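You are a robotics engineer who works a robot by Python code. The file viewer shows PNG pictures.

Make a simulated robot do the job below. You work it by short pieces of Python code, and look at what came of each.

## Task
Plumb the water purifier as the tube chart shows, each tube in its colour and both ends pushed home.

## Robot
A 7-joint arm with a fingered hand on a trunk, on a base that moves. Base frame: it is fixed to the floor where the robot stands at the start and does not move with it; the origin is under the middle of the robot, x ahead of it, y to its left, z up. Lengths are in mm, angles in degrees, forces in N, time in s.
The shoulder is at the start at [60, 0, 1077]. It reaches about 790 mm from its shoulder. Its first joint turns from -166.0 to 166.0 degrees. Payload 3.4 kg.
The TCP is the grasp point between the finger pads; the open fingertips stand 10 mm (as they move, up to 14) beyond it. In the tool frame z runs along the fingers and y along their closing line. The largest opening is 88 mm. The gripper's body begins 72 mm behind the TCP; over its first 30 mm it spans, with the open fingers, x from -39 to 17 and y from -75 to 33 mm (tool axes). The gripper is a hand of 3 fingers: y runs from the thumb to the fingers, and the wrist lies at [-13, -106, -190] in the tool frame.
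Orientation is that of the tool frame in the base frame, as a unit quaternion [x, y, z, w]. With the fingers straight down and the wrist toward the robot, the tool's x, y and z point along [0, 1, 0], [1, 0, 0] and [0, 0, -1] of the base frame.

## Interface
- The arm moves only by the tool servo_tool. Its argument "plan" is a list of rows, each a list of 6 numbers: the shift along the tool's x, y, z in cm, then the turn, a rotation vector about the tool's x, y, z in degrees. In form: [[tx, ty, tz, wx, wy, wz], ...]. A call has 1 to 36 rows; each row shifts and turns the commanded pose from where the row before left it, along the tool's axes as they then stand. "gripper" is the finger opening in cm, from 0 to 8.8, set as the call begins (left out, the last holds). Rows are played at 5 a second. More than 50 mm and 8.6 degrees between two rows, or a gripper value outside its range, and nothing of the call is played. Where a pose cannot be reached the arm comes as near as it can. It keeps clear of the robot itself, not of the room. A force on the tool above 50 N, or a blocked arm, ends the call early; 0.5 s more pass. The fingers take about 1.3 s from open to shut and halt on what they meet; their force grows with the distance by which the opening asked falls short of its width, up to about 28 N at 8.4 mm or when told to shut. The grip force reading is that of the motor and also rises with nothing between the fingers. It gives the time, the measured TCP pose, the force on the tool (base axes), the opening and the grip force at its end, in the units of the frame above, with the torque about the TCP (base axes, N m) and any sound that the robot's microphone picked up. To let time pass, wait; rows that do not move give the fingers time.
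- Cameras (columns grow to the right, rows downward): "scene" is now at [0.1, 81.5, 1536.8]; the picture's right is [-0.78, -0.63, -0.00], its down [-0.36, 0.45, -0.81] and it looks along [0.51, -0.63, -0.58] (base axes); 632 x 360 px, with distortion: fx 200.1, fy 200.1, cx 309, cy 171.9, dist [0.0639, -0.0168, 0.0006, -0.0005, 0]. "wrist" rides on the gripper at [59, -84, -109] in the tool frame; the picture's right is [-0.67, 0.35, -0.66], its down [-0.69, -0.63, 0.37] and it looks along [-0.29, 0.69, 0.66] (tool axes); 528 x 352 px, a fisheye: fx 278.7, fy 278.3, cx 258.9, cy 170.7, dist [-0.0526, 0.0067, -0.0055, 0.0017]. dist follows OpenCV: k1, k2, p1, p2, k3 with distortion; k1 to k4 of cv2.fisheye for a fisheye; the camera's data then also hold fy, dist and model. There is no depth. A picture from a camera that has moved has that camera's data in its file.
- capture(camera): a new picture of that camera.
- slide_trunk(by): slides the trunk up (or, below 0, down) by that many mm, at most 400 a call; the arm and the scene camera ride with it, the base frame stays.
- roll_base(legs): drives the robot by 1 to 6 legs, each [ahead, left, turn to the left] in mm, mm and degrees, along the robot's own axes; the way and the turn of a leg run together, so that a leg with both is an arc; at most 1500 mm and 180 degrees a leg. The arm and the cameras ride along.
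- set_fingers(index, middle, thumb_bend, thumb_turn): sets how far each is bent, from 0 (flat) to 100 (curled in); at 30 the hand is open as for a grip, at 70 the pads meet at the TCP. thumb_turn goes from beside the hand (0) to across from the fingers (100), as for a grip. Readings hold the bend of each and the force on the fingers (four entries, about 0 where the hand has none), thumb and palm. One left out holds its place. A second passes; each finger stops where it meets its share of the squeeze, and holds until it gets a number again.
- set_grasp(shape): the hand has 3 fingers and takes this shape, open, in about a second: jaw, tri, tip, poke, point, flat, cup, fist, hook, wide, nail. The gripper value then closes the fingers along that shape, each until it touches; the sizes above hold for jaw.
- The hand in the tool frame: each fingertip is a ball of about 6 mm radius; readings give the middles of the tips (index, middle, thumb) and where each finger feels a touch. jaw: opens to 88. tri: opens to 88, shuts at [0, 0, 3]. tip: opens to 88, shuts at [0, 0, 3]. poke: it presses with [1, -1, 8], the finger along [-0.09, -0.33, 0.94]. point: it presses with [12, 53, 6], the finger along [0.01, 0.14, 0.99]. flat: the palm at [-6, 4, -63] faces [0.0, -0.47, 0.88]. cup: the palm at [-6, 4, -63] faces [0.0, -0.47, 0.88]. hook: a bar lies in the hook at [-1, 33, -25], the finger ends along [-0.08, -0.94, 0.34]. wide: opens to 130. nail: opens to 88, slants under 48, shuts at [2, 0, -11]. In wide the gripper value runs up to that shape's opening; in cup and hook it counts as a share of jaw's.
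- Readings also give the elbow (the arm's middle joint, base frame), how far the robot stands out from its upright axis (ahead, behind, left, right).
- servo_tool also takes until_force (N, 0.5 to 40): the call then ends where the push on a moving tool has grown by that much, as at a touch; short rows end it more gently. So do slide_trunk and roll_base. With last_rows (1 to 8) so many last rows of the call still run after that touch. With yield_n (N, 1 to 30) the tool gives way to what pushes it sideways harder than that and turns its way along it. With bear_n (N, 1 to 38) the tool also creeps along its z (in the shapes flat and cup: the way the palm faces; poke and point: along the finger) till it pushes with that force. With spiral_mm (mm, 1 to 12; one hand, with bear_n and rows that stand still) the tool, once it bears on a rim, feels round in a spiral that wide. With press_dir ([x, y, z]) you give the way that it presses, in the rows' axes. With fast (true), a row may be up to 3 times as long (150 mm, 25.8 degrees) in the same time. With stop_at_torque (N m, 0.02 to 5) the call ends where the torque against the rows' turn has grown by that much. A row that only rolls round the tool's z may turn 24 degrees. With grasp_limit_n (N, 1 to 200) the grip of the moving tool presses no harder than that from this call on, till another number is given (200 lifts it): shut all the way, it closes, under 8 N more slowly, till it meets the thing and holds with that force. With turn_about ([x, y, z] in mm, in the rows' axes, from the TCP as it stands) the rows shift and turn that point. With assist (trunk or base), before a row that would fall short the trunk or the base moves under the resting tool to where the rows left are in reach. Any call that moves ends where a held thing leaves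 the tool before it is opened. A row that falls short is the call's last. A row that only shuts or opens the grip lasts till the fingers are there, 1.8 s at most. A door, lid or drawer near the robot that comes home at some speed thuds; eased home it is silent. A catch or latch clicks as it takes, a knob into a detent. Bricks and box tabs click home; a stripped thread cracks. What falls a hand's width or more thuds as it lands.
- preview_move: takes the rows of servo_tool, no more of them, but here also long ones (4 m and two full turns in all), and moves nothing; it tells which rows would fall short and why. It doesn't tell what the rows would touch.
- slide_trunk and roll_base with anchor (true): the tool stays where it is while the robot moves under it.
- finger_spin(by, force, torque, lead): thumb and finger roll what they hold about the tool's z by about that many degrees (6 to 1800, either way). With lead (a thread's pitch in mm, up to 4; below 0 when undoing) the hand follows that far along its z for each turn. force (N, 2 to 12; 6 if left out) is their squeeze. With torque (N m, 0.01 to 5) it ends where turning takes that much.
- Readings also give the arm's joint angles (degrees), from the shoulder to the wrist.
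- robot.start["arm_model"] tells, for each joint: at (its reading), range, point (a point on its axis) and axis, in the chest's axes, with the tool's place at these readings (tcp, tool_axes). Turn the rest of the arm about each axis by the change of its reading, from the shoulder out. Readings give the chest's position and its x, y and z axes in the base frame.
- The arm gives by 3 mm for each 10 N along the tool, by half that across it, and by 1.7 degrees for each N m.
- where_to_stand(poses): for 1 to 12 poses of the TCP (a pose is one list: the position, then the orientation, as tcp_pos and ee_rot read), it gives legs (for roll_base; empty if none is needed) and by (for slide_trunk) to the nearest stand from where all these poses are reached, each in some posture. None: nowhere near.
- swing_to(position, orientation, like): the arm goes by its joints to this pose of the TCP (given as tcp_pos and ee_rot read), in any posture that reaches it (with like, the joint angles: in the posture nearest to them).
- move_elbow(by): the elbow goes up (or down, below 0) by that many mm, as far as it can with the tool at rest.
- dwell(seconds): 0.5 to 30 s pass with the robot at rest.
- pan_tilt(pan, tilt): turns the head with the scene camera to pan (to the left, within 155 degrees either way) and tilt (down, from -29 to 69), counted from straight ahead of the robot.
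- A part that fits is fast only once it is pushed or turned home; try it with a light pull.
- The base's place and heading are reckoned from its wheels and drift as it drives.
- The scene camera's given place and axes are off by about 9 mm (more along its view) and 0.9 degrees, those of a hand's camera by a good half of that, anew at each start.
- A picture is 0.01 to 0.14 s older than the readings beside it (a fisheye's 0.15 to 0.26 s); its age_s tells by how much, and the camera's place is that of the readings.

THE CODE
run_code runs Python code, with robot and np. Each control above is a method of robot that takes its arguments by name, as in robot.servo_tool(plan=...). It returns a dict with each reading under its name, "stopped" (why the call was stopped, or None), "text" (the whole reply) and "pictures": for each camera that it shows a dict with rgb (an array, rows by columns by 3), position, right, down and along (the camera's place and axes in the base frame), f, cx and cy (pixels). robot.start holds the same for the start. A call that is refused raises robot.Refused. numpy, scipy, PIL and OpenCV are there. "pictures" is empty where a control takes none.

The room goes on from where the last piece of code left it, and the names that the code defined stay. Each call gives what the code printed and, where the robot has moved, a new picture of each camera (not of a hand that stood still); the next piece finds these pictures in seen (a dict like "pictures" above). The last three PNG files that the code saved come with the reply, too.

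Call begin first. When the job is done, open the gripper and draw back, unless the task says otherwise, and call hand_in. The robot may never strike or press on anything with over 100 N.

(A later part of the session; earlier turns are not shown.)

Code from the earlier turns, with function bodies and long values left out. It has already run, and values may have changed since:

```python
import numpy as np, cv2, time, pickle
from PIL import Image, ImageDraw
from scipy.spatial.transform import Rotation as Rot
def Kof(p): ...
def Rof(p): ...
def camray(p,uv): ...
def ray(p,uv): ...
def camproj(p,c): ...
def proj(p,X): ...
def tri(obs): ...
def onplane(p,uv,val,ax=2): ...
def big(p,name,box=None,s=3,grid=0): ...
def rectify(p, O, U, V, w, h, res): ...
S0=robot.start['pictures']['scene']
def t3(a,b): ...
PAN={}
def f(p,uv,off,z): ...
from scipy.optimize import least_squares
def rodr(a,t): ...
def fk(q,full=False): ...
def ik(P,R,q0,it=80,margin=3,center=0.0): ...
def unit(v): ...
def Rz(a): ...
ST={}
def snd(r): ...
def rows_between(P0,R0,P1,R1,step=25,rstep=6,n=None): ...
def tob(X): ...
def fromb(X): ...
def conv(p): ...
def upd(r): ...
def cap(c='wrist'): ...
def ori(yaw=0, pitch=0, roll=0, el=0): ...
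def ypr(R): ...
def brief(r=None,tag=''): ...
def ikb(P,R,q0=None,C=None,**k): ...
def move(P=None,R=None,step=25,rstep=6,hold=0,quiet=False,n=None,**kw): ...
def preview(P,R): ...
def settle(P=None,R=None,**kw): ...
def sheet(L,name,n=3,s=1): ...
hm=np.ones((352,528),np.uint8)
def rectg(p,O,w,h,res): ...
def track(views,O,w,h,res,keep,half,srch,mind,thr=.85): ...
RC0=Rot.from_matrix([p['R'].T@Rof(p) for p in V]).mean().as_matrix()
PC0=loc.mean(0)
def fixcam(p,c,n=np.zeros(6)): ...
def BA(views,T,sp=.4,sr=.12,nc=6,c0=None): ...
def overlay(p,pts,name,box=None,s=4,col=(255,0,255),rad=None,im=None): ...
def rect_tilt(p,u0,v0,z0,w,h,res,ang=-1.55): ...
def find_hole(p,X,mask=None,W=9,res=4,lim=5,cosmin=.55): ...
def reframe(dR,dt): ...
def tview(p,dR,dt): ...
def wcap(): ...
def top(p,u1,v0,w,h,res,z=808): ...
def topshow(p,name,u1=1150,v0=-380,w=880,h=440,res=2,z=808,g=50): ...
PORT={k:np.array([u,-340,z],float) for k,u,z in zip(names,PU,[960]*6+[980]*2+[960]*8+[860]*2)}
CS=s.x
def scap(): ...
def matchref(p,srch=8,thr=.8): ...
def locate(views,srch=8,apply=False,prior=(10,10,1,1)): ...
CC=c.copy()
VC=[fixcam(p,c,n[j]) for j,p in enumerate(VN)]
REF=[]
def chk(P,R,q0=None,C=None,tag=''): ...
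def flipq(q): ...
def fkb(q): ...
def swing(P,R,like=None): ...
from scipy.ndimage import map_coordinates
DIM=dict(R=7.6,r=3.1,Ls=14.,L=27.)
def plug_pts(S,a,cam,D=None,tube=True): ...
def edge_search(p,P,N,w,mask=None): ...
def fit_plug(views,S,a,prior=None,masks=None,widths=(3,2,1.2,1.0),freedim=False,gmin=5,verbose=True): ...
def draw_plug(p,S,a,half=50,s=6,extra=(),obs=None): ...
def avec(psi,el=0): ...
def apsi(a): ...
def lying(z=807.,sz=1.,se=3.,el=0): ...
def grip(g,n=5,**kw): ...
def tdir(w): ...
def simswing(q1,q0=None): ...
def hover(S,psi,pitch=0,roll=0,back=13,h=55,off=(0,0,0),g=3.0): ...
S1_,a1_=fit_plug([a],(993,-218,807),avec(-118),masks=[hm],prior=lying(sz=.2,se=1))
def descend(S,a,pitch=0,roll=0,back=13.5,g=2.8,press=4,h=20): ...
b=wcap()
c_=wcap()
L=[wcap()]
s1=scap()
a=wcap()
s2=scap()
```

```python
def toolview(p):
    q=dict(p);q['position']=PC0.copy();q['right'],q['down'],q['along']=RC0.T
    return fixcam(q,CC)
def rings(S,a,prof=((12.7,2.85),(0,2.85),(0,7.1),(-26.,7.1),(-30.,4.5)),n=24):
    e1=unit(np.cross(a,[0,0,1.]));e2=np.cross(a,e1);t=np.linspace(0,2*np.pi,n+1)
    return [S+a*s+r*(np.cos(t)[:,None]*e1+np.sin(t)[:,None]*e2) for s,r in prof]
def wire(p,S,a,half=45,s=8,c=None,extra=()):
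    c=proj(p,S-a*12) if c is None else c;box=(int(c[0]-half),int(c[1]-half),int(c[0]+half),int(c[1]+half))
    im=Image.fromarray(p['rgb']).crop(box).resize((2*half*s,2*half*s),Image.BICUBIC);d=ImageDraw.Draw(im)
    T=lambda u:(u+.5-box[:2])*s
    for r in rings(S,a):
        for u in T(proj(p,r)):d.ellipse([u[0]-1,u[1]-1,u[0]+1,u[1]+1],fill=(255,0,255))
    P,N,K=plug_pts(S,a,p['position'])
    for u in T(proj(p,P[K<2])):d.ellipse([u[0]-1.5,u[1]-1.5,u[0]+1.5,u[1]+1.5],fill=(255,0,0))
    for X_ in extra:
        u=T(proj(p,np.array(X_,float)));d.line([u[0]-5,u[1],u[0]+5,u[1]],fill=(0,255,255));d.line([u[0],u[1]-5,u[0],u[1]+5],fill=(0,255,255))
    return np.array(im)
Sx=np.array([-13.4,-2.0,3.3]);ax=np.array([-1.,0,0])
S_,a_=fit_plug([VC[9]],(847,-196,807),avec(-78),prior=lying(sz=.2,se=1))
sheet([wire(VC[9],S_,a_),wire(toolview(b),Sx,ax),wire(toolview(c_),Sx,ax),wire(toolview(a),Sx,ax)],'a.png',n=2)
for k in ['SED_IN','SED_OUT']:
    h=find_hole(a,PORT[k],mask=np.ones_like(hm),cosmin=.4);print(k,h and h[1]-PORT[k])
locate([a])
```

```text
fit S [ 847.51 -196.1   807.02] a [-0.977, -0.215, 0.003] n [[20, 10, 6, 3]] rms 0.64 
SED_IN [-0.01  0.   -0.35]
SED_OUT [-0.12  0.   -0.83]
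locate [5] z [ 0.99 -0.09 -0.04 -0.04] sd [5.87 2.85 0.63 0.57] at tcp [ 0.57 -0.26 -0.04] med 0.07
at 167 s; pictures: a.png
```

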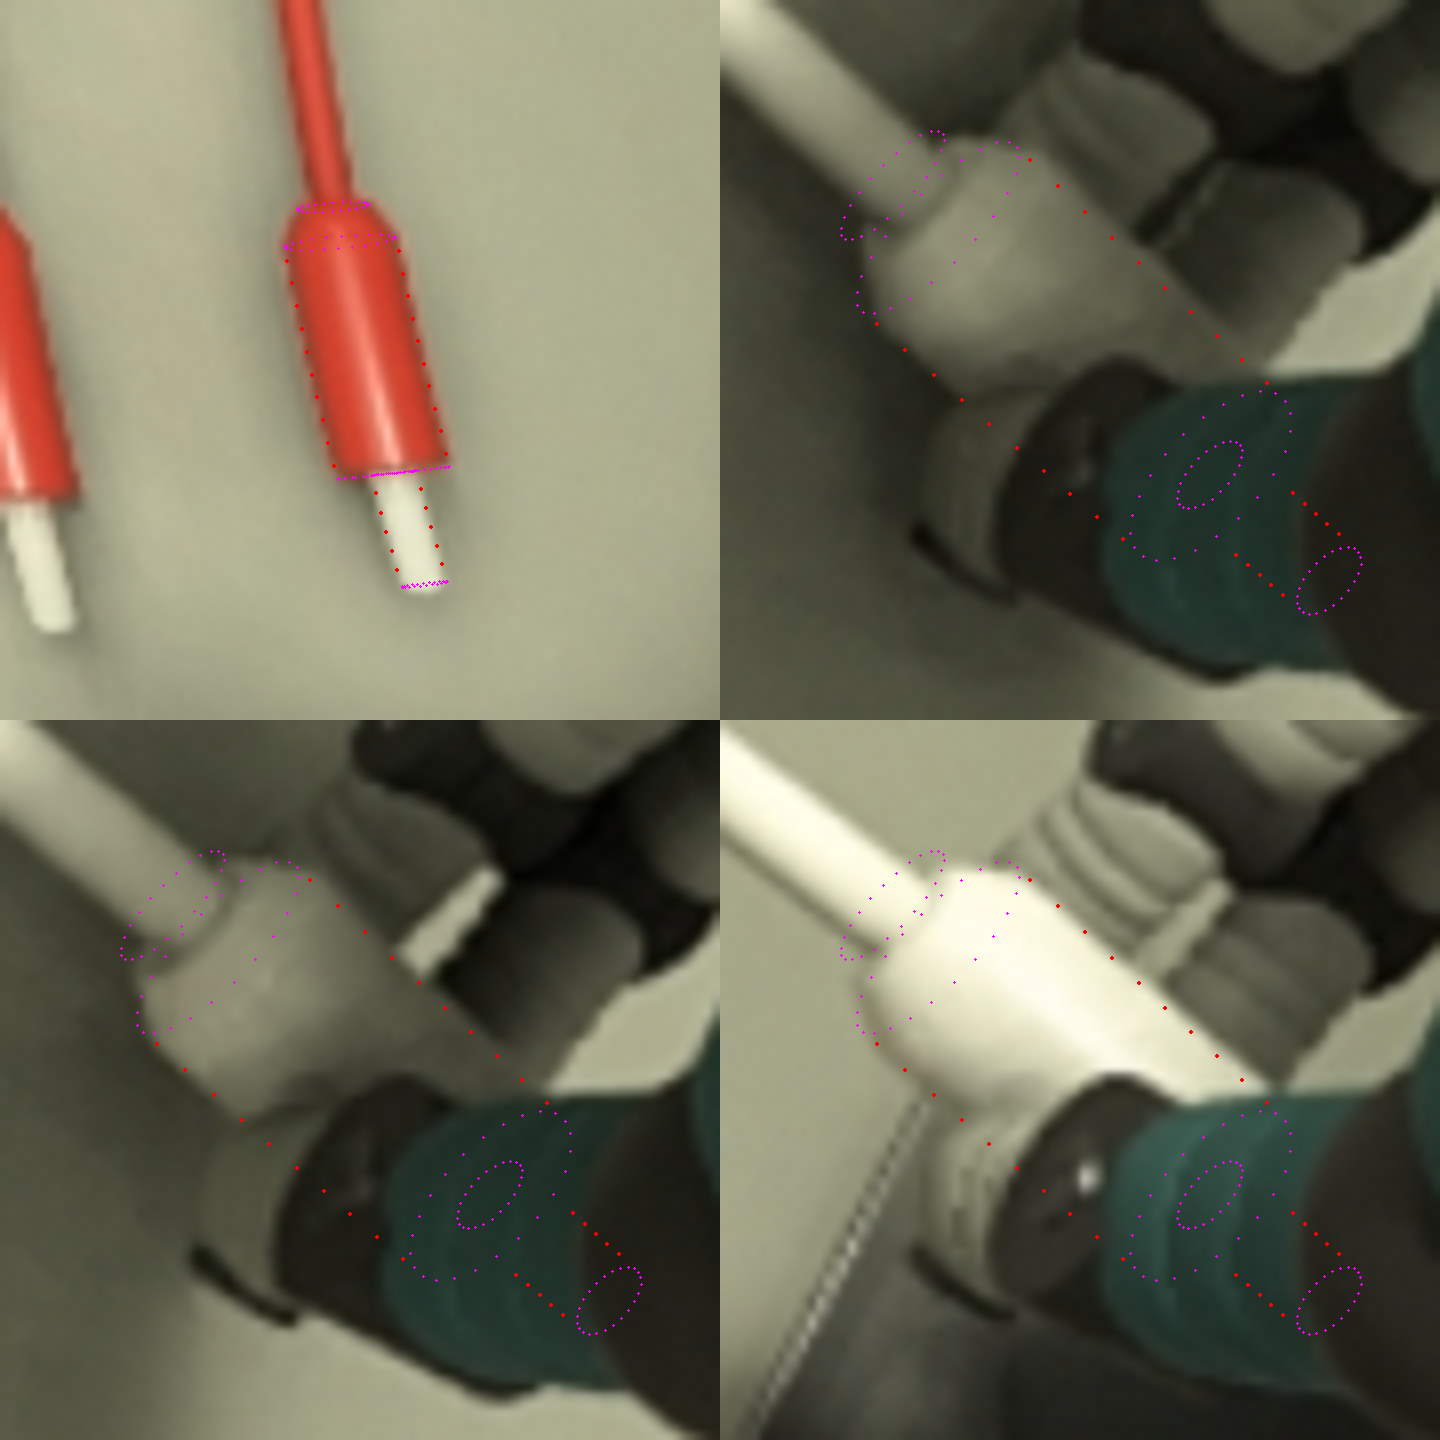

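```python
_old_pts=plug_pts
def plug_pts(S,a,cam,D=None):
    D=D or DIM;P,N,K=_old_pts(S,a,cam,D)
    d=unit(S-a*28-cam);n=unit(np.cross(a,d));m=unit(np.cross(a,n))
    if m@d>0:m=-m
    al=np.arctan2(2.7,4);ct=np.clip(np.tan(al)*(a@d)/(m@d),-.9,.9);st=np.sqrt(1-ct*ct)
    P2=[];N2=[]
    for sg in(1,-1):
        for f in(.3,.55,.8):
            rad=ct*m+sg*st*n;P2.append(S-a*(D['L']+4*f)+rad*(D['R']-2.7*f));N2.append(rad*np.cos(al)-a*np.sin(al))
    return np.r_[P,P2],np.r_[N,N2],np.r_[K,[4]*6]
import inspect
def fit_plug(views,S,a,prior=None,masks=None,widths=(3,2,1.2,1.0),gmin=5,verbose=True,use=(0,1,2,3,4)):
    S=np.array(S,float);a=unit(a);D=dict(DIM)
    ims=[cv2.GaussianBlur(p['rgb'].astype(np.float32),(0,0),.6) for p in views]
    for w in widths:
        obs=[]
        for k,(p,im) in enumerate(zip(views,ims)):
            P,N,K=plug_pts(S,a,p['position'],D);u=proj(p,P)
            ax=unit(proj(p,S+a)-proj(p,S));nr=np.array([-ax[1],ax[0]]);sc=p['f']/np.linalg.norm(S-p['position'])
            dn=proj(p,P+N)-u;dn/=np.linalg.norm(dn,axis=1)[:,None]
            dirs=np.where((K<2)[:,None],nr[None]*np.sign(dn@nr)[:,None],np.where((K==4)[:,None],dn,ax[None]))
            t=np.arange(-w*sc-1,w*sc+1.01,.2);xy=u[:,None]+t[None,:,None]*dirs[:,None]
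            smp=lambda o:np.stack([map_coordinates(im[...,c],[xy[...,1]+o*dirs[:,None,1],xy[...,0]+o*dirs[:,None,0]],order=1,mode='nearest') for c in range(3)],-1)
            g=np.linalg.norm(smp(.5)-smp(-.5),axis=-1)/1.7
            pk=np.zeros_like(g,bool);pk[:,1:-1]=(g[:,1:-1]>=g[:,:-2])&(g[:,1:-1]>=g[:,2:])
            sco=np.where(pk,np.minimum(g,25)*np.exp(-.5*(t/(w*sc*.8+.5))**2),0);i=sco.argmax(1);gg=g[np.arange(len(i)),i]
            ok=(sco.max(1)>0)&(gg>gmin)&(u[:,0]>2)&(u[:,0]<im.shape[1]-3)&(u[:,1]>2)&(u[:,1]<im.shape[0]-3)&np.isin(K,use)
            if masks is not None and masks[k] is not None:
                ok&=masks[k][np.clip(u[:,1].round().astype(int),0,im.shape[0]-1),np.clip(u[:,0].round().astype(int),0,im.shape[1]-1)]>0
            obs.append((u+t[i][:,None]*dirs,dirs,ok,K))
        e1=unit(np.cross(a,[0,0,1.] if abs(a[2])<.9 else [1.,0,0]));e2=np.cross(a,e1)
        un=lambda z:(S+z[:3],unit(a+np.radians(z[3])*e1+np.radians(z[4])*e2))
        def res(z):
            S_,a_=un(z);r=[]
            for p,(uv,dirs,ok,K) in zip(views,obs):
                P,_,_=plug_pts(S_,a_,p['position'],D);x=((proj(p,P)-uv)*dirs).sum(1)[ok]/.6;r.append(np.sign(x)*np.sqrt(2*np.log1p(x*x/2)))
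            r.append(z[:5]/20)
            if prior is not None:r.append(np.atleast_1d(prior(S_,a_)))
            return np.concatenate(r)
        s=least_squares(res,np.zeros(5));S,a=un(s.x)
    if verbose:print('fit S',S.round(2),'a',a.round(3).tolist(),'psi,el',np.round(apsi(a),1),'n',[np.bincount(o[3][o[2]],minlength=5).tolist() for o in obs],'rms %.2f'%np.sqrt(np.mean(s.fun**2)))
    ST['obs']=obs
    return S,a
tm=np.ones((352,528),np.uint8);cv2.fillPoly(tm,[np.array([(236,228),(252,225),(262,220),(270,223),(285,223),(298,218),(320,180),(528,180),(528,352),(236,352)])],0)
def inhand(p=None,S0=None,a0=None,show='h.png'):
    p=toolview(p or ST['wrist']);tips=np.array(ST['r']['fingertips'])
    S0=HP['S'] if S0 is None else np.array(S0,float);a0=HP['a'] if a0 is None else unit(a0)
    yc=((tips[0,1]+tips[1,1])/2+tips[2,1])/2;zc=tips[:,2].mean()
    def prior(S,a):
        C=S-a*(S[0]/a[0]);return [(C[1]-yc)/.5,(C[2]-(S0-a0*(S0[0]/a0[0]))[2])/1.2,np.degrees(a[1])/1.5,np.degrees(a[2]-a0[2])/4,(S[0]-S0[0])/1.5]
    S,a=fit_plug([p],S0,a0,prior=prior,masks=[tm],widths=(2,1.2,1.0),use=(0,4),gmin=3,verbose=False)
    print('inhand S',S.round(2),'yaw %.1f pitch %.1f'%(np.degrees(np.arcsin(a[1])),np.degrees(np.arcsin(a[2]))),'tip',(S+a*12.7).round(2),'yc %.1f'%yc,'n',np.bincount(ST['obs'][0][3][ST['obs'][0][2]],minlength=5)[[0,4]])
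    HP['S'],HP['a']=S,a
    if show:Image.fromarray(wire(p,S,a,half=40,s=8,c=(258,222))).save(show)
    return S,a
HP={'S':Sx,'a':ax}
for p in (b,c_,a):inhand(p,Sx,ax)
def tipw(): return ST['P']+ST['R']@(HP['S']+HP['a']*12.7)
def aligned(k,gap,roll=0,off=(0,0)):
    # hand pose that puts the held stem's tip 'gap' mm before the mouth of port k, on its axis
    a=HP['a'];pit=np.degrees(np.arctan2(a[2],-a[0]));R=ori(0,pit,roll)
    R=Rot.align_vectors([[0,-1,0]],[R@a])[0].as_matrix()@R
    return PORT[k]+np.array([off[0],gap,off[1]])-R@(HP['S']+a*12.7),R
def rel(k): return (tipw()-PORT[k]).round(1)
P,R=aligned('SED_IN',6);print(P,ypr(R))
settle(P,R,step=8);print(rel('SED_IN'));a=wcap();inhand();big(a,'a.png',s=2)
```

```text
inhand S [-14.14  -1.78   2.15] yaw 0.4 pitch -0.4 tip [-26.84  -1.69   2.05] yc -1.8 n [11  6]
inhand S [-14.03  -1.78   2.13] yaw 0.6 pitch -1.7 tip [-26.73  -1.64   1.75] yc -1.8 n [11  6]
inhand S [-14.44  -1.7    1.98] yaw 1.0 pitch -3.7 tip [-27.11  -1.48   1.16] yc -1.8 n [10  6]
[ 965.64 -306.75  963.01] [-0.98 -3.71  0.  ]
 t 170.1 P [ 965.  -306.1  964.6] ypr [-0.8 -4.   0.1] F [-0.3  0.8 -0.5] w 6.0 ff 15.0 q [7, 66, 45, 48, -4, 67, -73] Cz 1109  
[-0.6  6.7  1.5]
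inhand S [-15.87  -1.6    1.8 ] yaw 0.0 pitch -5.7 tip [-28.51  -1.59   0.55] yc -1.7 n [10  6]
at 170 s; pictures: scene, wrist, h.png, a.png
```

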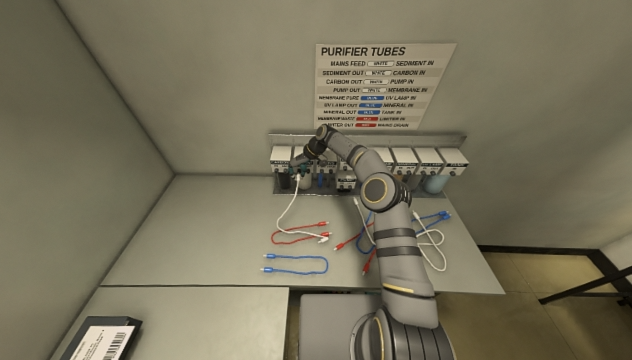

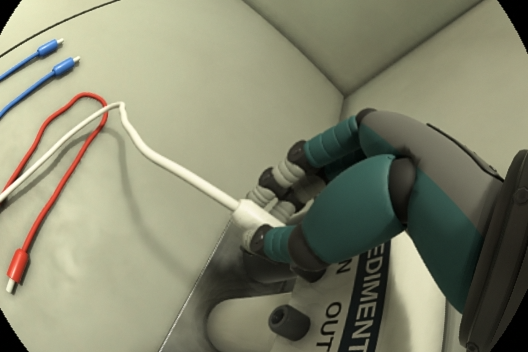

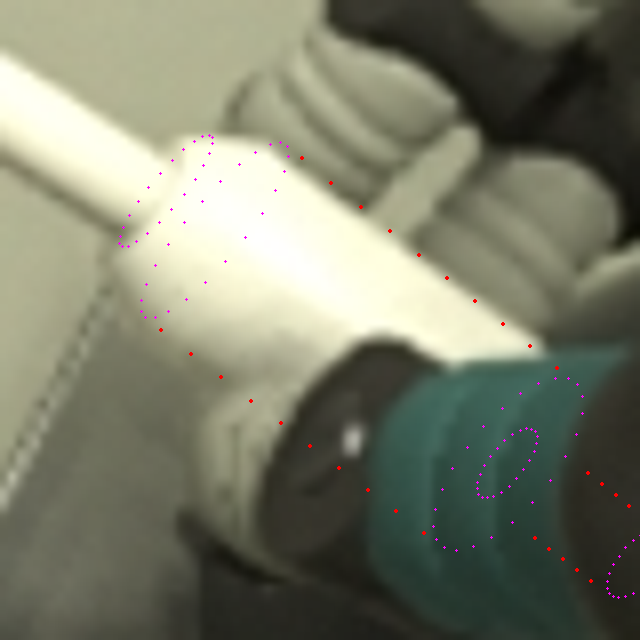

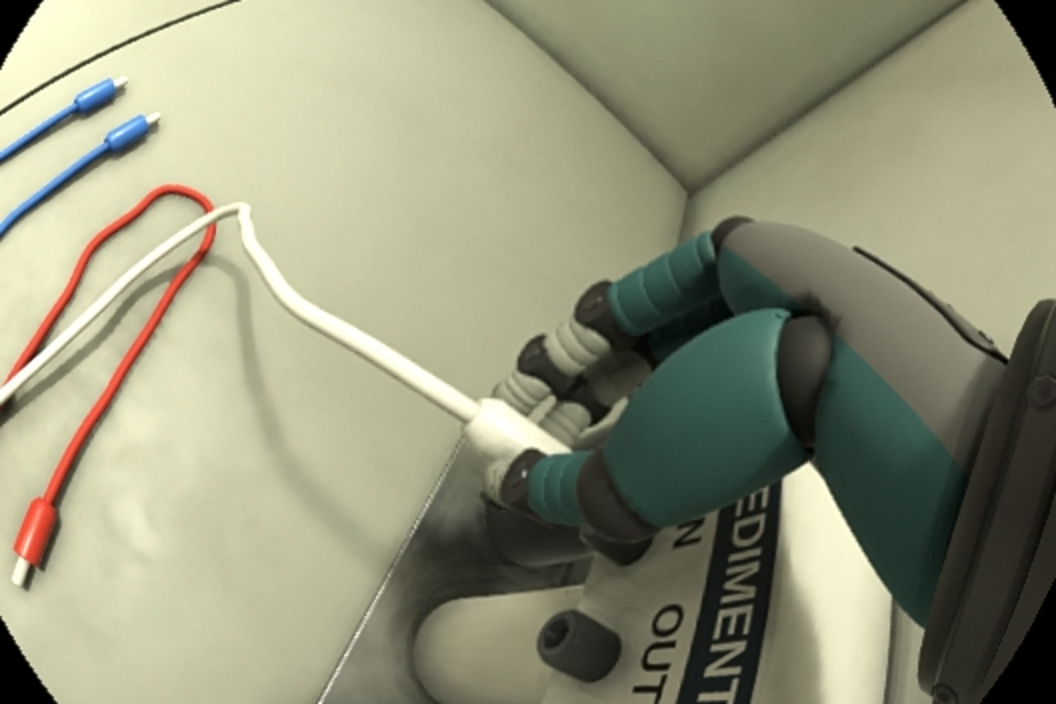

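```python
inhand(a,show=None);inhand(a,show=None)
P,R=aligned('SED_IN',3)
rows=rows_between(ST['P'],ST['R'],P,R,n=2)+[[0]*6]+rows_between(P,R,P+[0,-16,0],R,n=6)
r=upd(robot.servo_tool(plan=rows,until_force=6));brief(r);print(rel('SED_IN'),r['fingertips'],r.get('touch'),ST['T'])
```

```text
inhand S [-15.95  -1.56   1.83] yaw -0.2 pitch -6.4 tip [-28.57  -1.59   0.42] yc -1.7 n [10  6]
inhand S [-16.01  -1.52   1.75] yaw -0.3 pitch -6.7 tip [-28.63  -1.58   0.28] yc -1.7 n [10  6]
 t 173.2 P [ 966.2 -313.   962.5] ypr [ 0.4 -6.8 -0.2] F [-0.2  1.  -2.2] w 5.9 ff 15.7 q [2, 73, 44, 32, -4, 77, -73] Cz 1109 stopped in row 7: the force on the tool changed by as much as was asked; the commanded pose now lies on the row's line, as far along as the tool got ["stopped in row 7: the force on the tool changed by as much as was asked; the commanded pose now lies on the row's line, as far along as the tool got"]
[ 1.1 -1.7 -1.3] [[5.9, 9.6, 3.6], [-7.2, 8.1, 3.8], [1.3, -13.1, 2.6]] [[6.7, 6.0, 3.8], [-8.0, 5.0, 3.3], [1.0, -9.7, 2.9]] [ 0.   -0.01 -0.02]
at 173 s; pictures: scene, wrist
```

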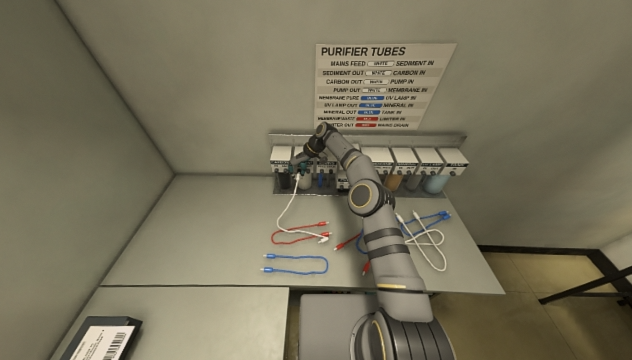

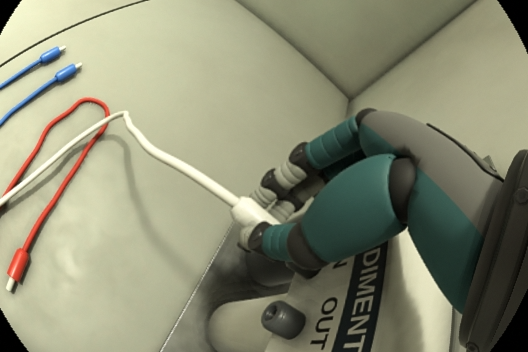

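```python
T0=tipw();R=ori(0,-2,0);P=T0-R@(HP['S']+HP['a']*12.7)+[-0.5,0,-0.3]
r=upd(robot.servo_tool(plan=rows_between(ST['P'],ST['R'],P,R,n=2)));brief(r);print(rel('SED_IN'))
r=upd(robot.servo_tool(plan=[[0]*6]*10,bear_n=14,spiral_mm=3,press_dir=tdir([0,-1,0])));print(r['text']);brief(r)
print(rel('SED_IN'));a=wcap();inhand();print(rel('SED_IN'))
big(a,'a.png',s=2)
```

```text
t 174.0 P [ 965.1 -313.   960. ] ypr [-0.4 -2.  -0.1] F [ 0.3  1.6 -1. ] w 5.9 ff 14.6 q [7, 67, 45, 47, -4, 66, -75] Cz 1109  
[-0.3 -1.8 -1.4]
time: 191.3
tcp_pos: [919.8, -443.1, 956.3]
ee_rot: [0.762, 0.647, 0.013, -0.009]
force: [0.1, 8.0, 0.1]
mean force: [-0.3, 6.11, -0.74]
wrist_torque: [0.03, 0.0, -0.01]
gripper_width: 6.1
finger_force: 14.9
shape: tri
bend: [65.0, 68.0, 65.0, 100.0]
finger forces: [6.3, 7.3, 0.0, 0.0, 15.8, 0.1]
fingertips: [[7.4, 9.9, 4.3], [-5.7, 9.1, 2.7], [1.3, -13.1, 2.6]]
touch: [[7.9, 6.2, 6.3], [-6.4, 4.3, 2.9], [0.9, -8.9, 2.6]]
joint angles: [5.9, 68.1, 43.9, 44.6, -3.8, 66.4, -75.0]
elbow: [741.4, -143.4, 1184.2]
joints allow a turn about the tool's z of: [150.0, 0.0]
the tool went since the first touch: [0.3, -2.5, -4.2]
trunk travel left (down, up): [-581.0, 9.0]
robot x, y, heading: [785.0, 166.5, -97.1]
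stands out: [645.0, 262.0, 276.0, 263.0]
chest position: [784.7, 167.8, 1107.3]
chest axes: [[-0.1252, -0.9921, 0.0007], [0.9921, -0.1252, -0.0005], [0.0006, 0.0006, 1.0]]
head pan, tilt: [0.1, 45.0]
 t 191.3 P [ 966.7 -316.8  956.5] ypr [-0.7 -1.8 -0.2] F [-1.1  7.9  0.1] w 6.1 ff 14.9 q [6, 68, 44, 45, -4, 66, -75] Cz 1107  
[ 1.1 -5.6 -4.8]
inhand S [-13.71  -1.36   0.89] yaw 0.4 pitch -10.8 tip [-26.19  -1.27  -1.5 ] yc -1.8 n [11  6]
[ 1.4 -3.3 -2.9]
at 191 s; pictures: scene, wrist, h.png, a.png
```

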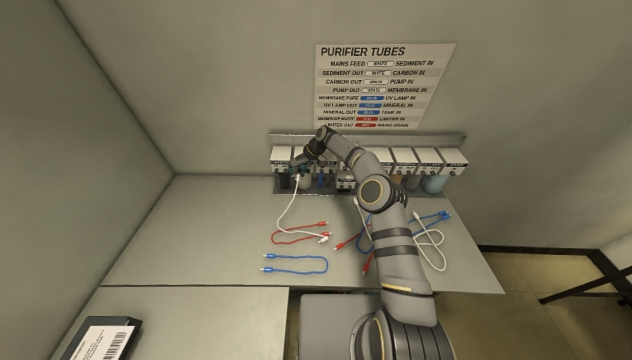

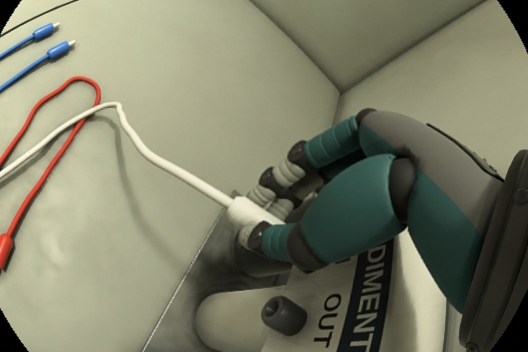

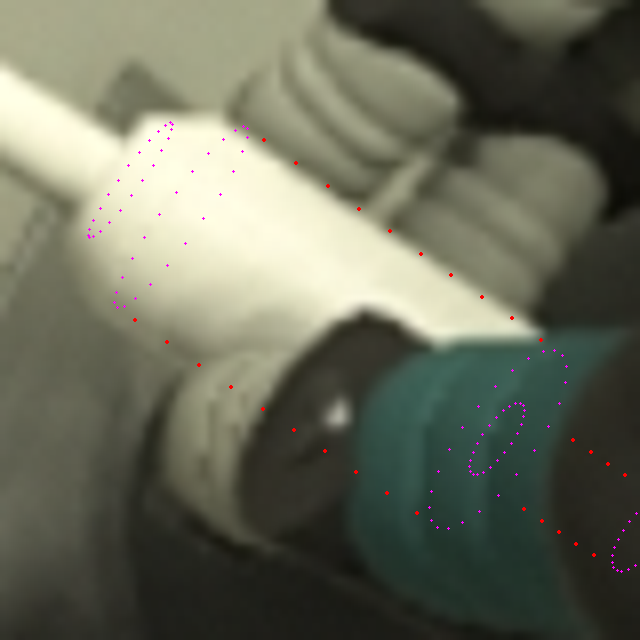

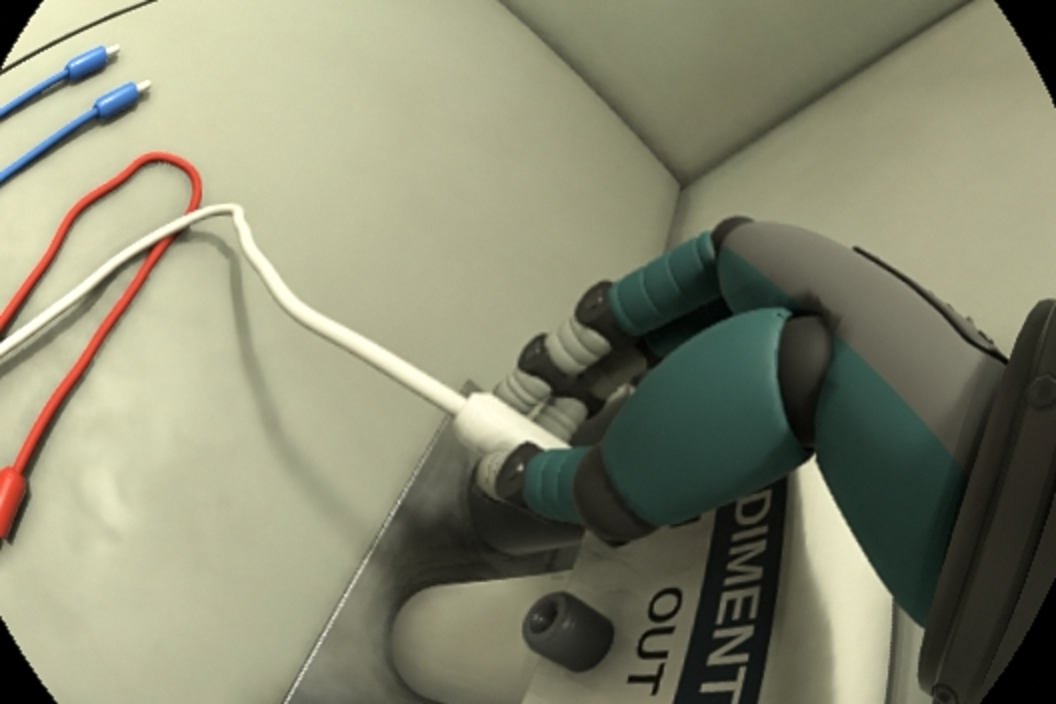

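```python
def headlook(pan,tilt):
    upd(robot.pan_tilt(pan=pan,tilt=tilt));return scap()
s1=headlook(-62,32);brief();print(proj(s1,PORT['SED_IN']),s1['position'])
def zoomface(p,C,half=45,res=8):
    d=unit(C-p['position']);U=unit(np.cross(d,[0,0,1.]));V_=np.cross(d,U)
    return rectify(p,C-U*half-V_*half,U,V_,2*half,2*half,res)
big(zoomface(s1,PORT['SED_IN']+[0,10,0],60,7),'a.png',s=1)
```

```text
t 193.1 P [ 966.7 -316.8  956.5] ypr [-0.7 -1.8 -0.2] F [-1.5  6.6 -1. ] w 6.1 ff 14.9 q [6, 68, 44, 45, -4, 66, -75] Cz 1107  
[ 34.95 362.37] [ 824.71  276.42 1566.74]
at 193 s; pictures: scene, wrist, a.png
```

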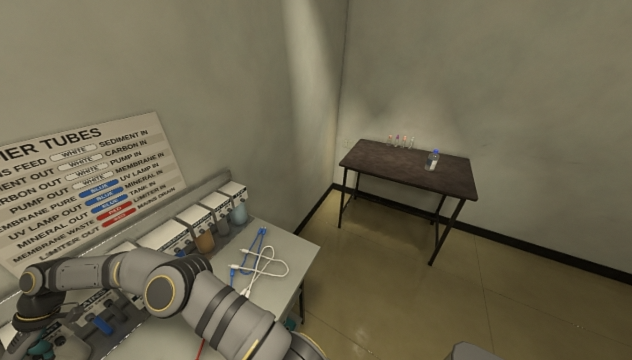

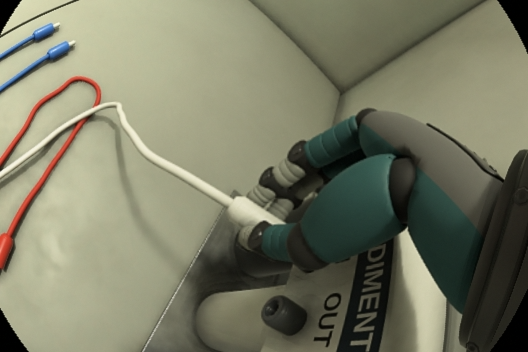

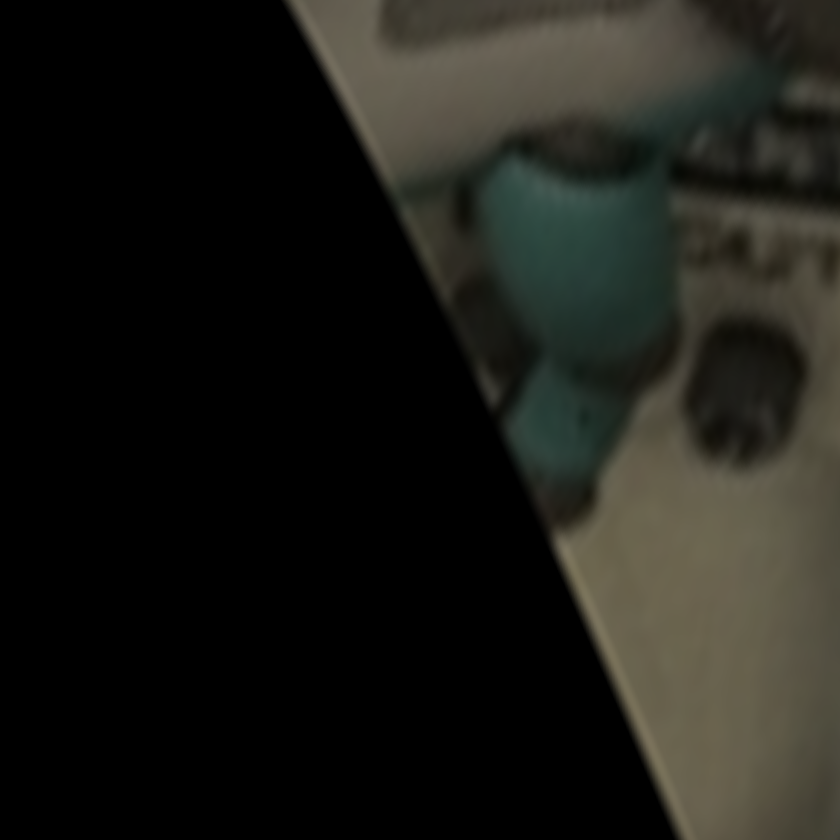

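```python
C0=np.array([-1.6,-0.1,1076.6]);dat=[(0,45,PAN[0]),(60,45,PAN[60]),(130,45,PAN[130]),(-10,68.8,PAN[-10]),(-51,35.4,S0)]
def Rh(pan,tilt): return Rz(pan)@Rot.from_euler('y',tilt,degrees=True).as_matrix()
A=np.vstack([np.c_[np.eye(3),Rz(p_)[:,:1],Rh(p_,t_)] for p_,t_,_ in dat]);y=np.concatenate([p['position']-C0 for _,_,p in dat]);HK=np.linalg.lstsq(A,y,rcond=1e-3)[0];print(HK,np.abs(A@HK-y).max())
def headcam(pan,tilt):
    p=dict(ST['scene']);R=Rh(pan,tilt);p['position']=ST['C']+ST['CR']@(np.c_[np.eye(3),Rz(pan)[:,:1],R]@HK)
    p['along']=ST['CR']@R[:,0];p['right']=-ST['CR']@R[:,1];p['down']=-ST['CR']@R[:,2];return fixcam(p,CS)
def aim(X,side=1,px=(585,230)):
    tgt=np.array(px if side>0 else (2*309-px[0]+0,px[1]),float);best=None
    for pan in np.arange(-100,101,2.):
        for tilt in np.arange(10,69,2.):
            e=np.linalg.norm(proj(headcam(pan,tilt),np.array(X,float))-tgt)
            if best is None or e<best[0]:best=(e,pan,tilt)
    return best[1:]
pt=aim(PORT['SED_IN']+[0,10,0]);print(pt)
s1=headlook(*pt);brief();print(proj(s1,PORT['SED_IN']),s1['position'])
big(zoomface(s1,PORT['SED_IN']+[0,10,0],60,7),'a.png',s=1)
```

```text
[-60.07 157.92 499.25   0.06 102.66  -0.    25.02] 0.1476961520262421
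(np.float64(86.0), np.float64(68.0))
 t 195.8 P [ 967.  -316.5  956.7] ypr [-0.7 -1.8 -0.2] F [-1.4  8.5 -0.6] w 5.4 ff 15.0 q [6, 68, 44, 45, -4, 66, -75] Cz 1107  
[570.6  236.54] [ 947.63  339.57 1521.36]
at 196 s; pictures: scene, wrist, a.png
```

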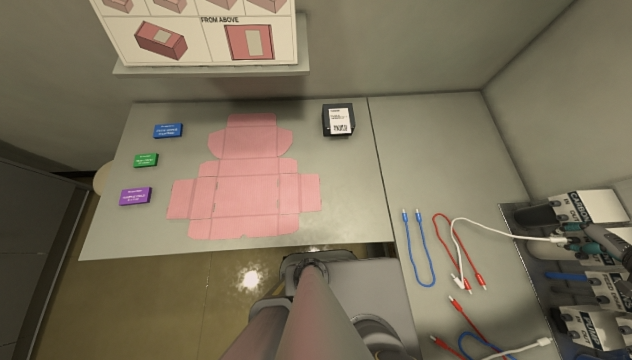

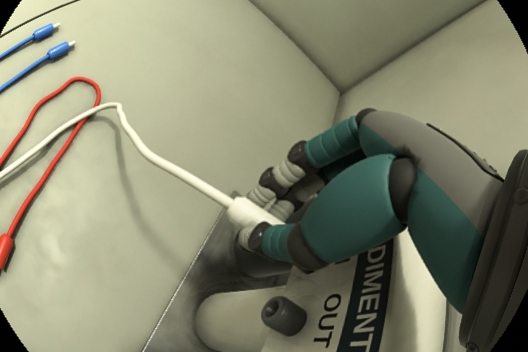

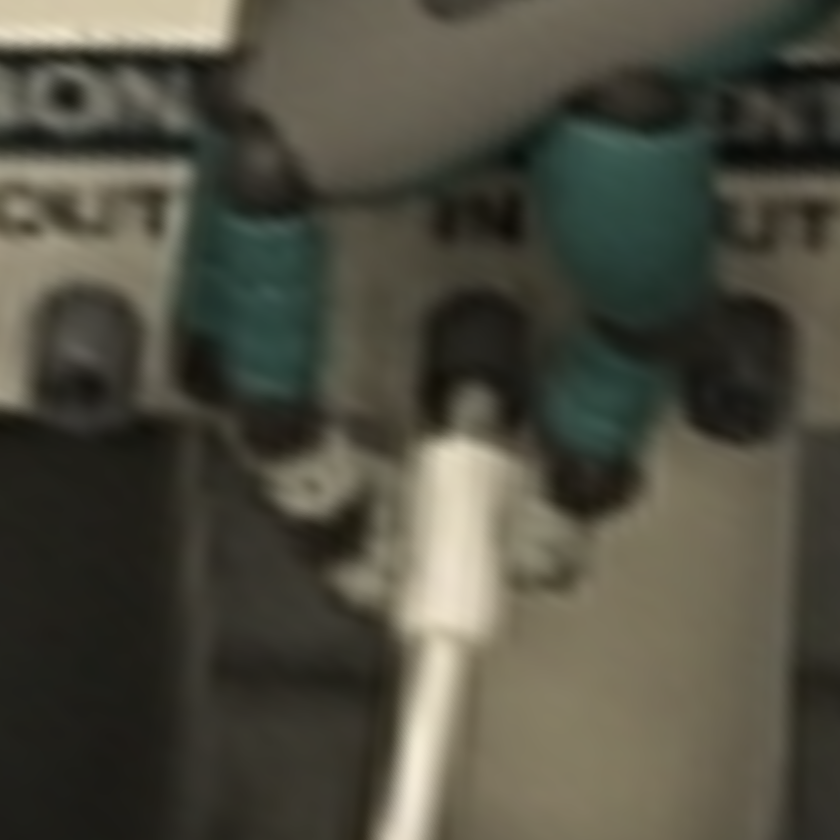

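```python
def fixhead(p,ks):
    # shift the head view so that the open sockets ks and labels match
    m=[]
    for y,t,res in REF:
        if y[2]>1100 or np.linalg.norm(y-PORT[ks])>150:continue
        u=proj(p,y)
        if not(6<u[0]<626 and 6<u[1]<354):continue
        s=int(14*res);hw=(12+s)/res;n=(25+2*s+.01)/res
        g=cv2.cvtColor(rectify(p,y+[hw,0,hw],(-1,0,0),(0,0,-1),n,n,res),cv2.COLOR_RGB2GRAY)
        M=cv2.matchTemplate(g,cv2.GaussianBlur(t,(0,0),1.8),cv2.TM_CCOEFF_NORMED);m.append(M)
    M=np.mean(m,0);_,mx,_,(px,py)=cv2.minMaxLoc(M)
    dx=.5*(M[py,px-1]-M[py,px+1])/(M[py,px-1]-2*mx+M[py,px+1]);dy=.5*(M[py-1,px]-M[py+1,px])/(M[py-1,px]-2*mx+M[py+1,px])
    d=np.array([-(px+dx-s)/res,0,-(py+dy-s)/res]);q=dict(p);q['position']=p['position']-d
    print('head shift',d.round(1),'ncc %.2f'%mx,len(m));return q
def zoomwire(p,C,plugs=(),ports=(),half=35,res=12):
    d=unit(C-p['position']);U=unit(np.cross(d,[0,0,1.]));V_=np.cross(d,U)
    im=Image.fromarray(zoomface(p,C,half,res));dr=ImageDraw.Draw(im)
    def T(X_):
        r=X_-p['position'];r=r*(np.linalg.norm(C-p['position'])/(r@d))[:,None]+p['position']-C;return np.c_[r@U+half,r@V_+half]*res
    for S,a_ in plugs:
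        for r in rings(S,a_):
            for u in T(r):dr.ellipse([u[0]-1,u[1]-1,u[0]+1,u[1]+1],fill=(255,0,255))
    for k in ports:
        for r in rings(PORT[k],np.array([0,-1.,0]),((0,3.2),(0,7),(15.6,8.3))):
            for u in T(r):dr.ellipse([u[0]-1,u[1]-1,u[0]+1,u[1]+1],fill=(0,255,255))
    return np.array(im)
s1f=fixhead(s1,'SED_IN')
Sw=ST['P']+ST['R']@HP['S'];aw=ST['R']@HP['a']
big(zoomwire(s1f,PORT['SED_IN']+[0,15,0],[(Sw,aw)],['SED_IN','SED_OUT','CARB_OUT'],half=65,res=9),'a.png',s=1)
```

```text
head shift [-11.1   0.   -5.6] ncc 0.66 34
at 196 s; pictures: a.png
```

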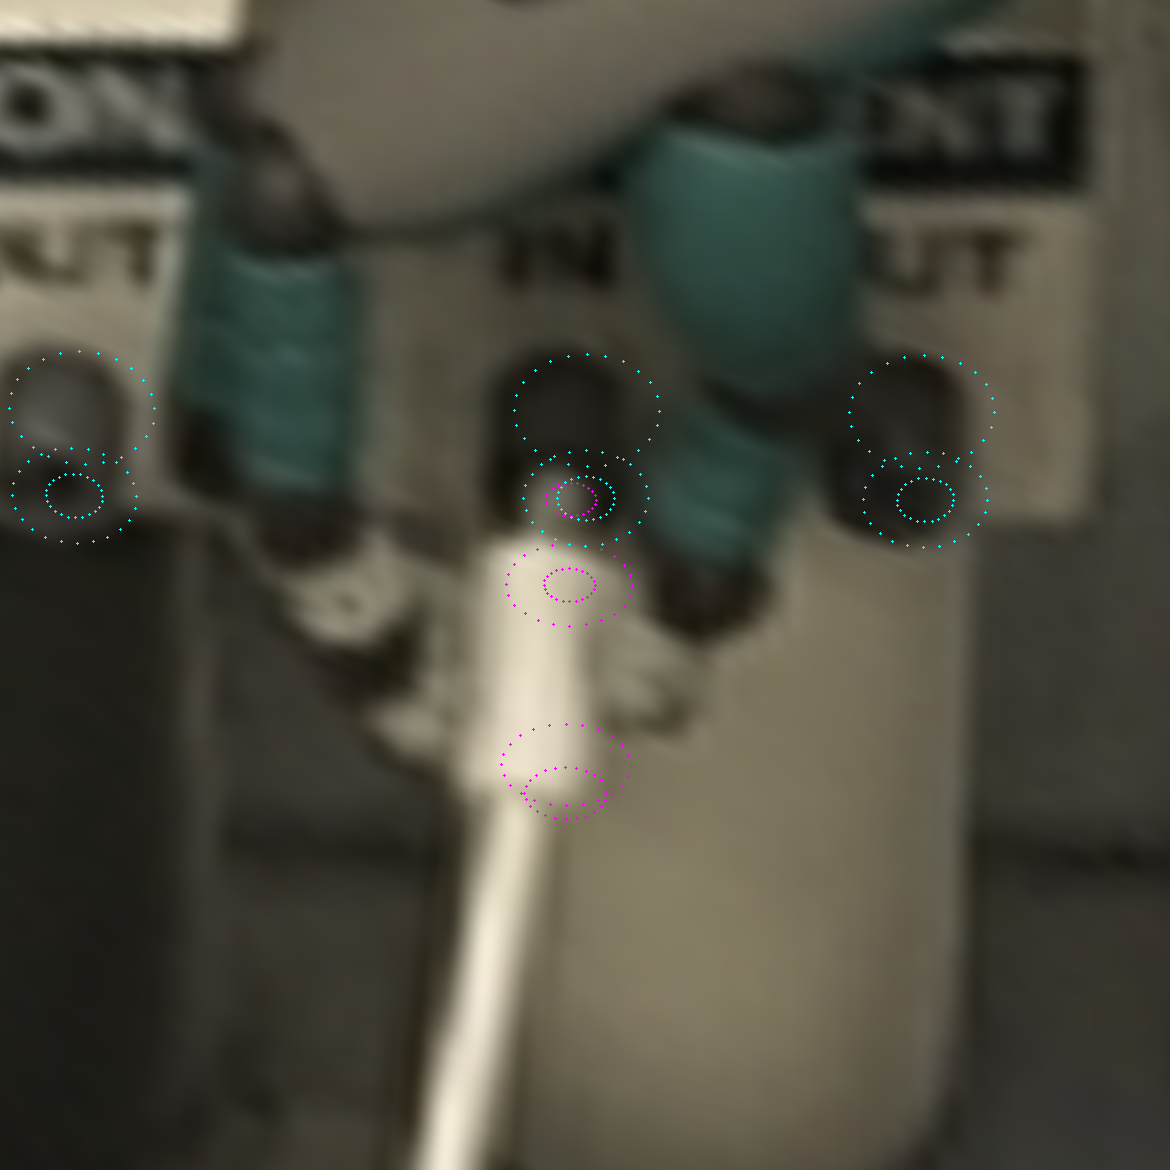

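```python
def tstep(d,n=1,rot=(0,0,0)):
    return [[float(x) for x in np.r_[ST['R'].T@np.array(d,float)/10/n,ST['R'].T@np.array(rot,float)/n]]]*n
def state():
    r=ST['r'];brief(r);print('   tip',rel(CUR['k']),'T',ST['T'].round(3),'tips',r['fingertips'],'ff',r['finger forces'],'touch',r.get('touch'))
CUR={'k':'SED_IN'}
r=upd(robot.servo_tool(plan=tstep((-2,0,4),5)+[[0]*6]*3,bear_n=10,press_dir=tdir([0,-1,0])));state()
a=wcap();inhand();print(rel('SED_IN'))
s1=scap();s1['position']=s1['position']+[8.1,0,5.6]
def showz(p,k,name='a.png'): big(zoomwire(p,PORT[k]+[0,15,0],[(ST['P']+ST['R']@HP['S'],ST['R']@HP['a'])],[k],half=45,res=9),name,s=1)
showz(s1,'SED_IN')
```

```text
t 197.5 P [ 964.9 -317.5  959.1] ypr [-0.5 -2.1 -0.2] F [ 0.2 11.8 -3.1] w 6.1 ff 14.8 q [6, 68, 44, 44, -4, 67, -75] Cz 1107  
   tip [-0.3 -4.  -0.4] T [ 0.1  -0.01 -0.03] tips [[7.3, 9.7, 3.9], [-7.2, 8.9, 4.5], [-0.1, -11.9, 2.3]] ff [6.7, 7.4, 0.0, 0.1, 14.8, 0.1] touch [[7.9, 5.7, 4.7], [-6.7, 7.1, 3.8], [0.1, -9.0, 3.2]]
inhand S [-13.25  -1.21   1.66] yaw -0.7 pitch -9.6 tip [-25.77  -1.36  -0.45] yc -1.3 n [12  6]
[-0.4 -3.6 -1.5]
at 198 s; pictures: scene, wrist, h.png, a.png
```

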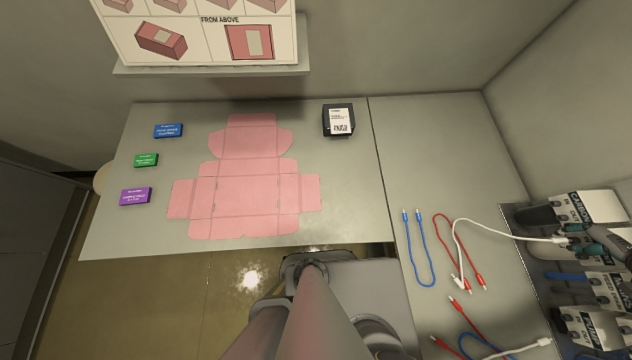

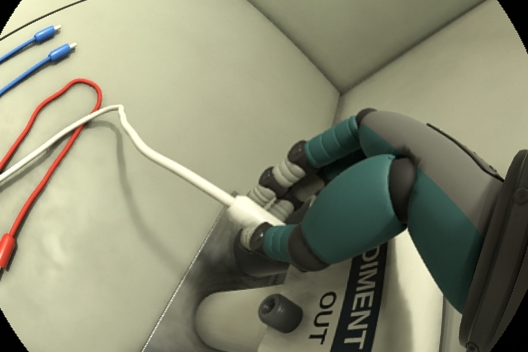

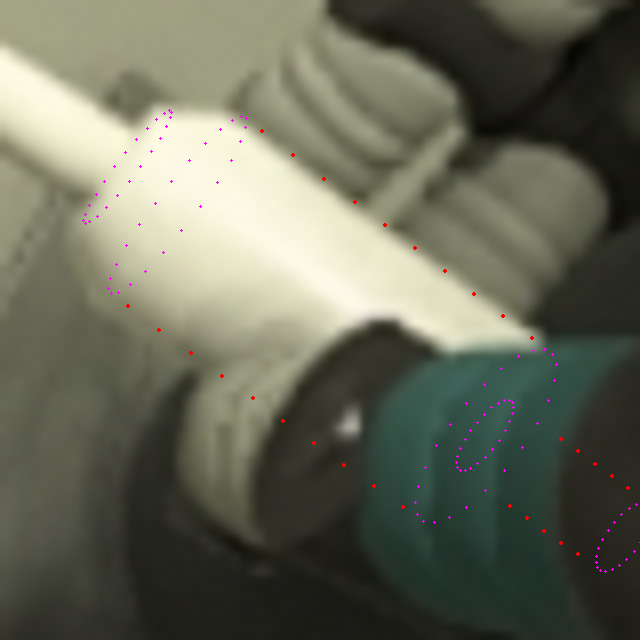

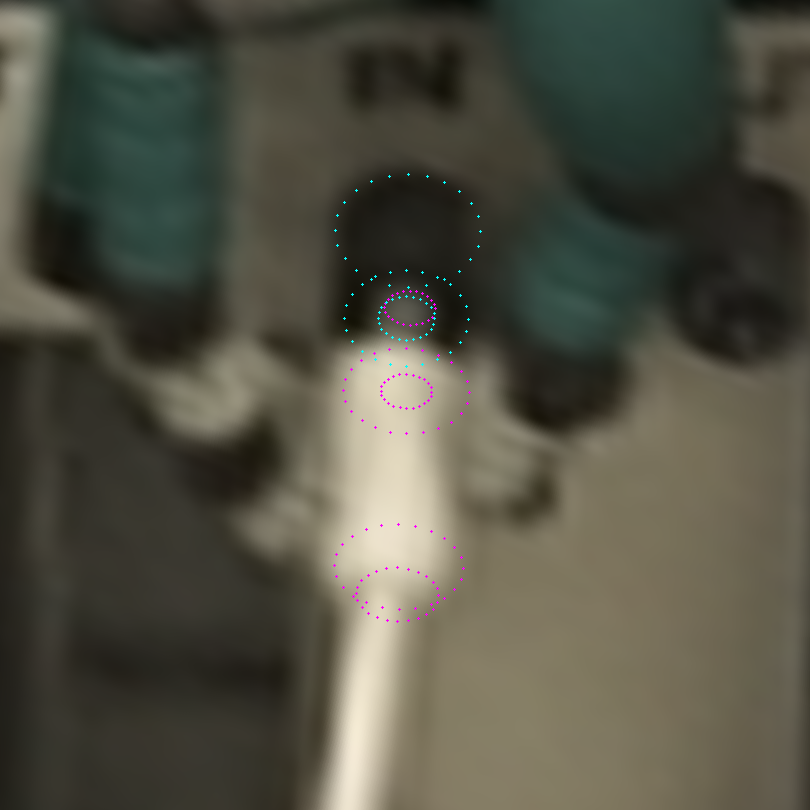

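```python
r=upd(robot.servo_tool(plan=tstep((-0.5,0,2.5),4,(3,0,0))+[[0]*6]*5,bear_n=16,press_dir=tdir([0,-1,0])));state()
a=wcap();inhand();print(rel('SED_IN'))
s1=scap();s1['position']=s1['position']+[8.1,0,5.6];showz(s1,'SED_IN')
```

```text
t 199.5 P [ 964.8 -320.   962.7] ypr [-0.4 -5.1 -0.2] F [-2.2 15.1 -1.3] w 4.8 ff 14.8 q [0, 74, 43, 29, -4, 77, -74] Cz 1107  
   tip [-0.4 -6.   0.7] T [ 0.1   0.03 -0.03] tips [[7.6, 9.3, 3.9], [-6.3, 9.0, 3.8], [1.3, -12.4, 3.0]] ff [6.3, 6.6, 0.1, 0.0, 14.5, 0.1] touch [[8.6, 6.2, 4.9], [-5.9, 4.3, 3.8], [0.2, -8.0, 2.8]]
inhand S [-12.35  -1.59   2.88] yaw -1.0 pitch -6.8 tip [-24.96  -1.8    1.37] yc -1.6 n [12  6]
[-0.9 -5.  -1. ]
at 200 s; pictures: scene, wrist, h.png, a.png
```

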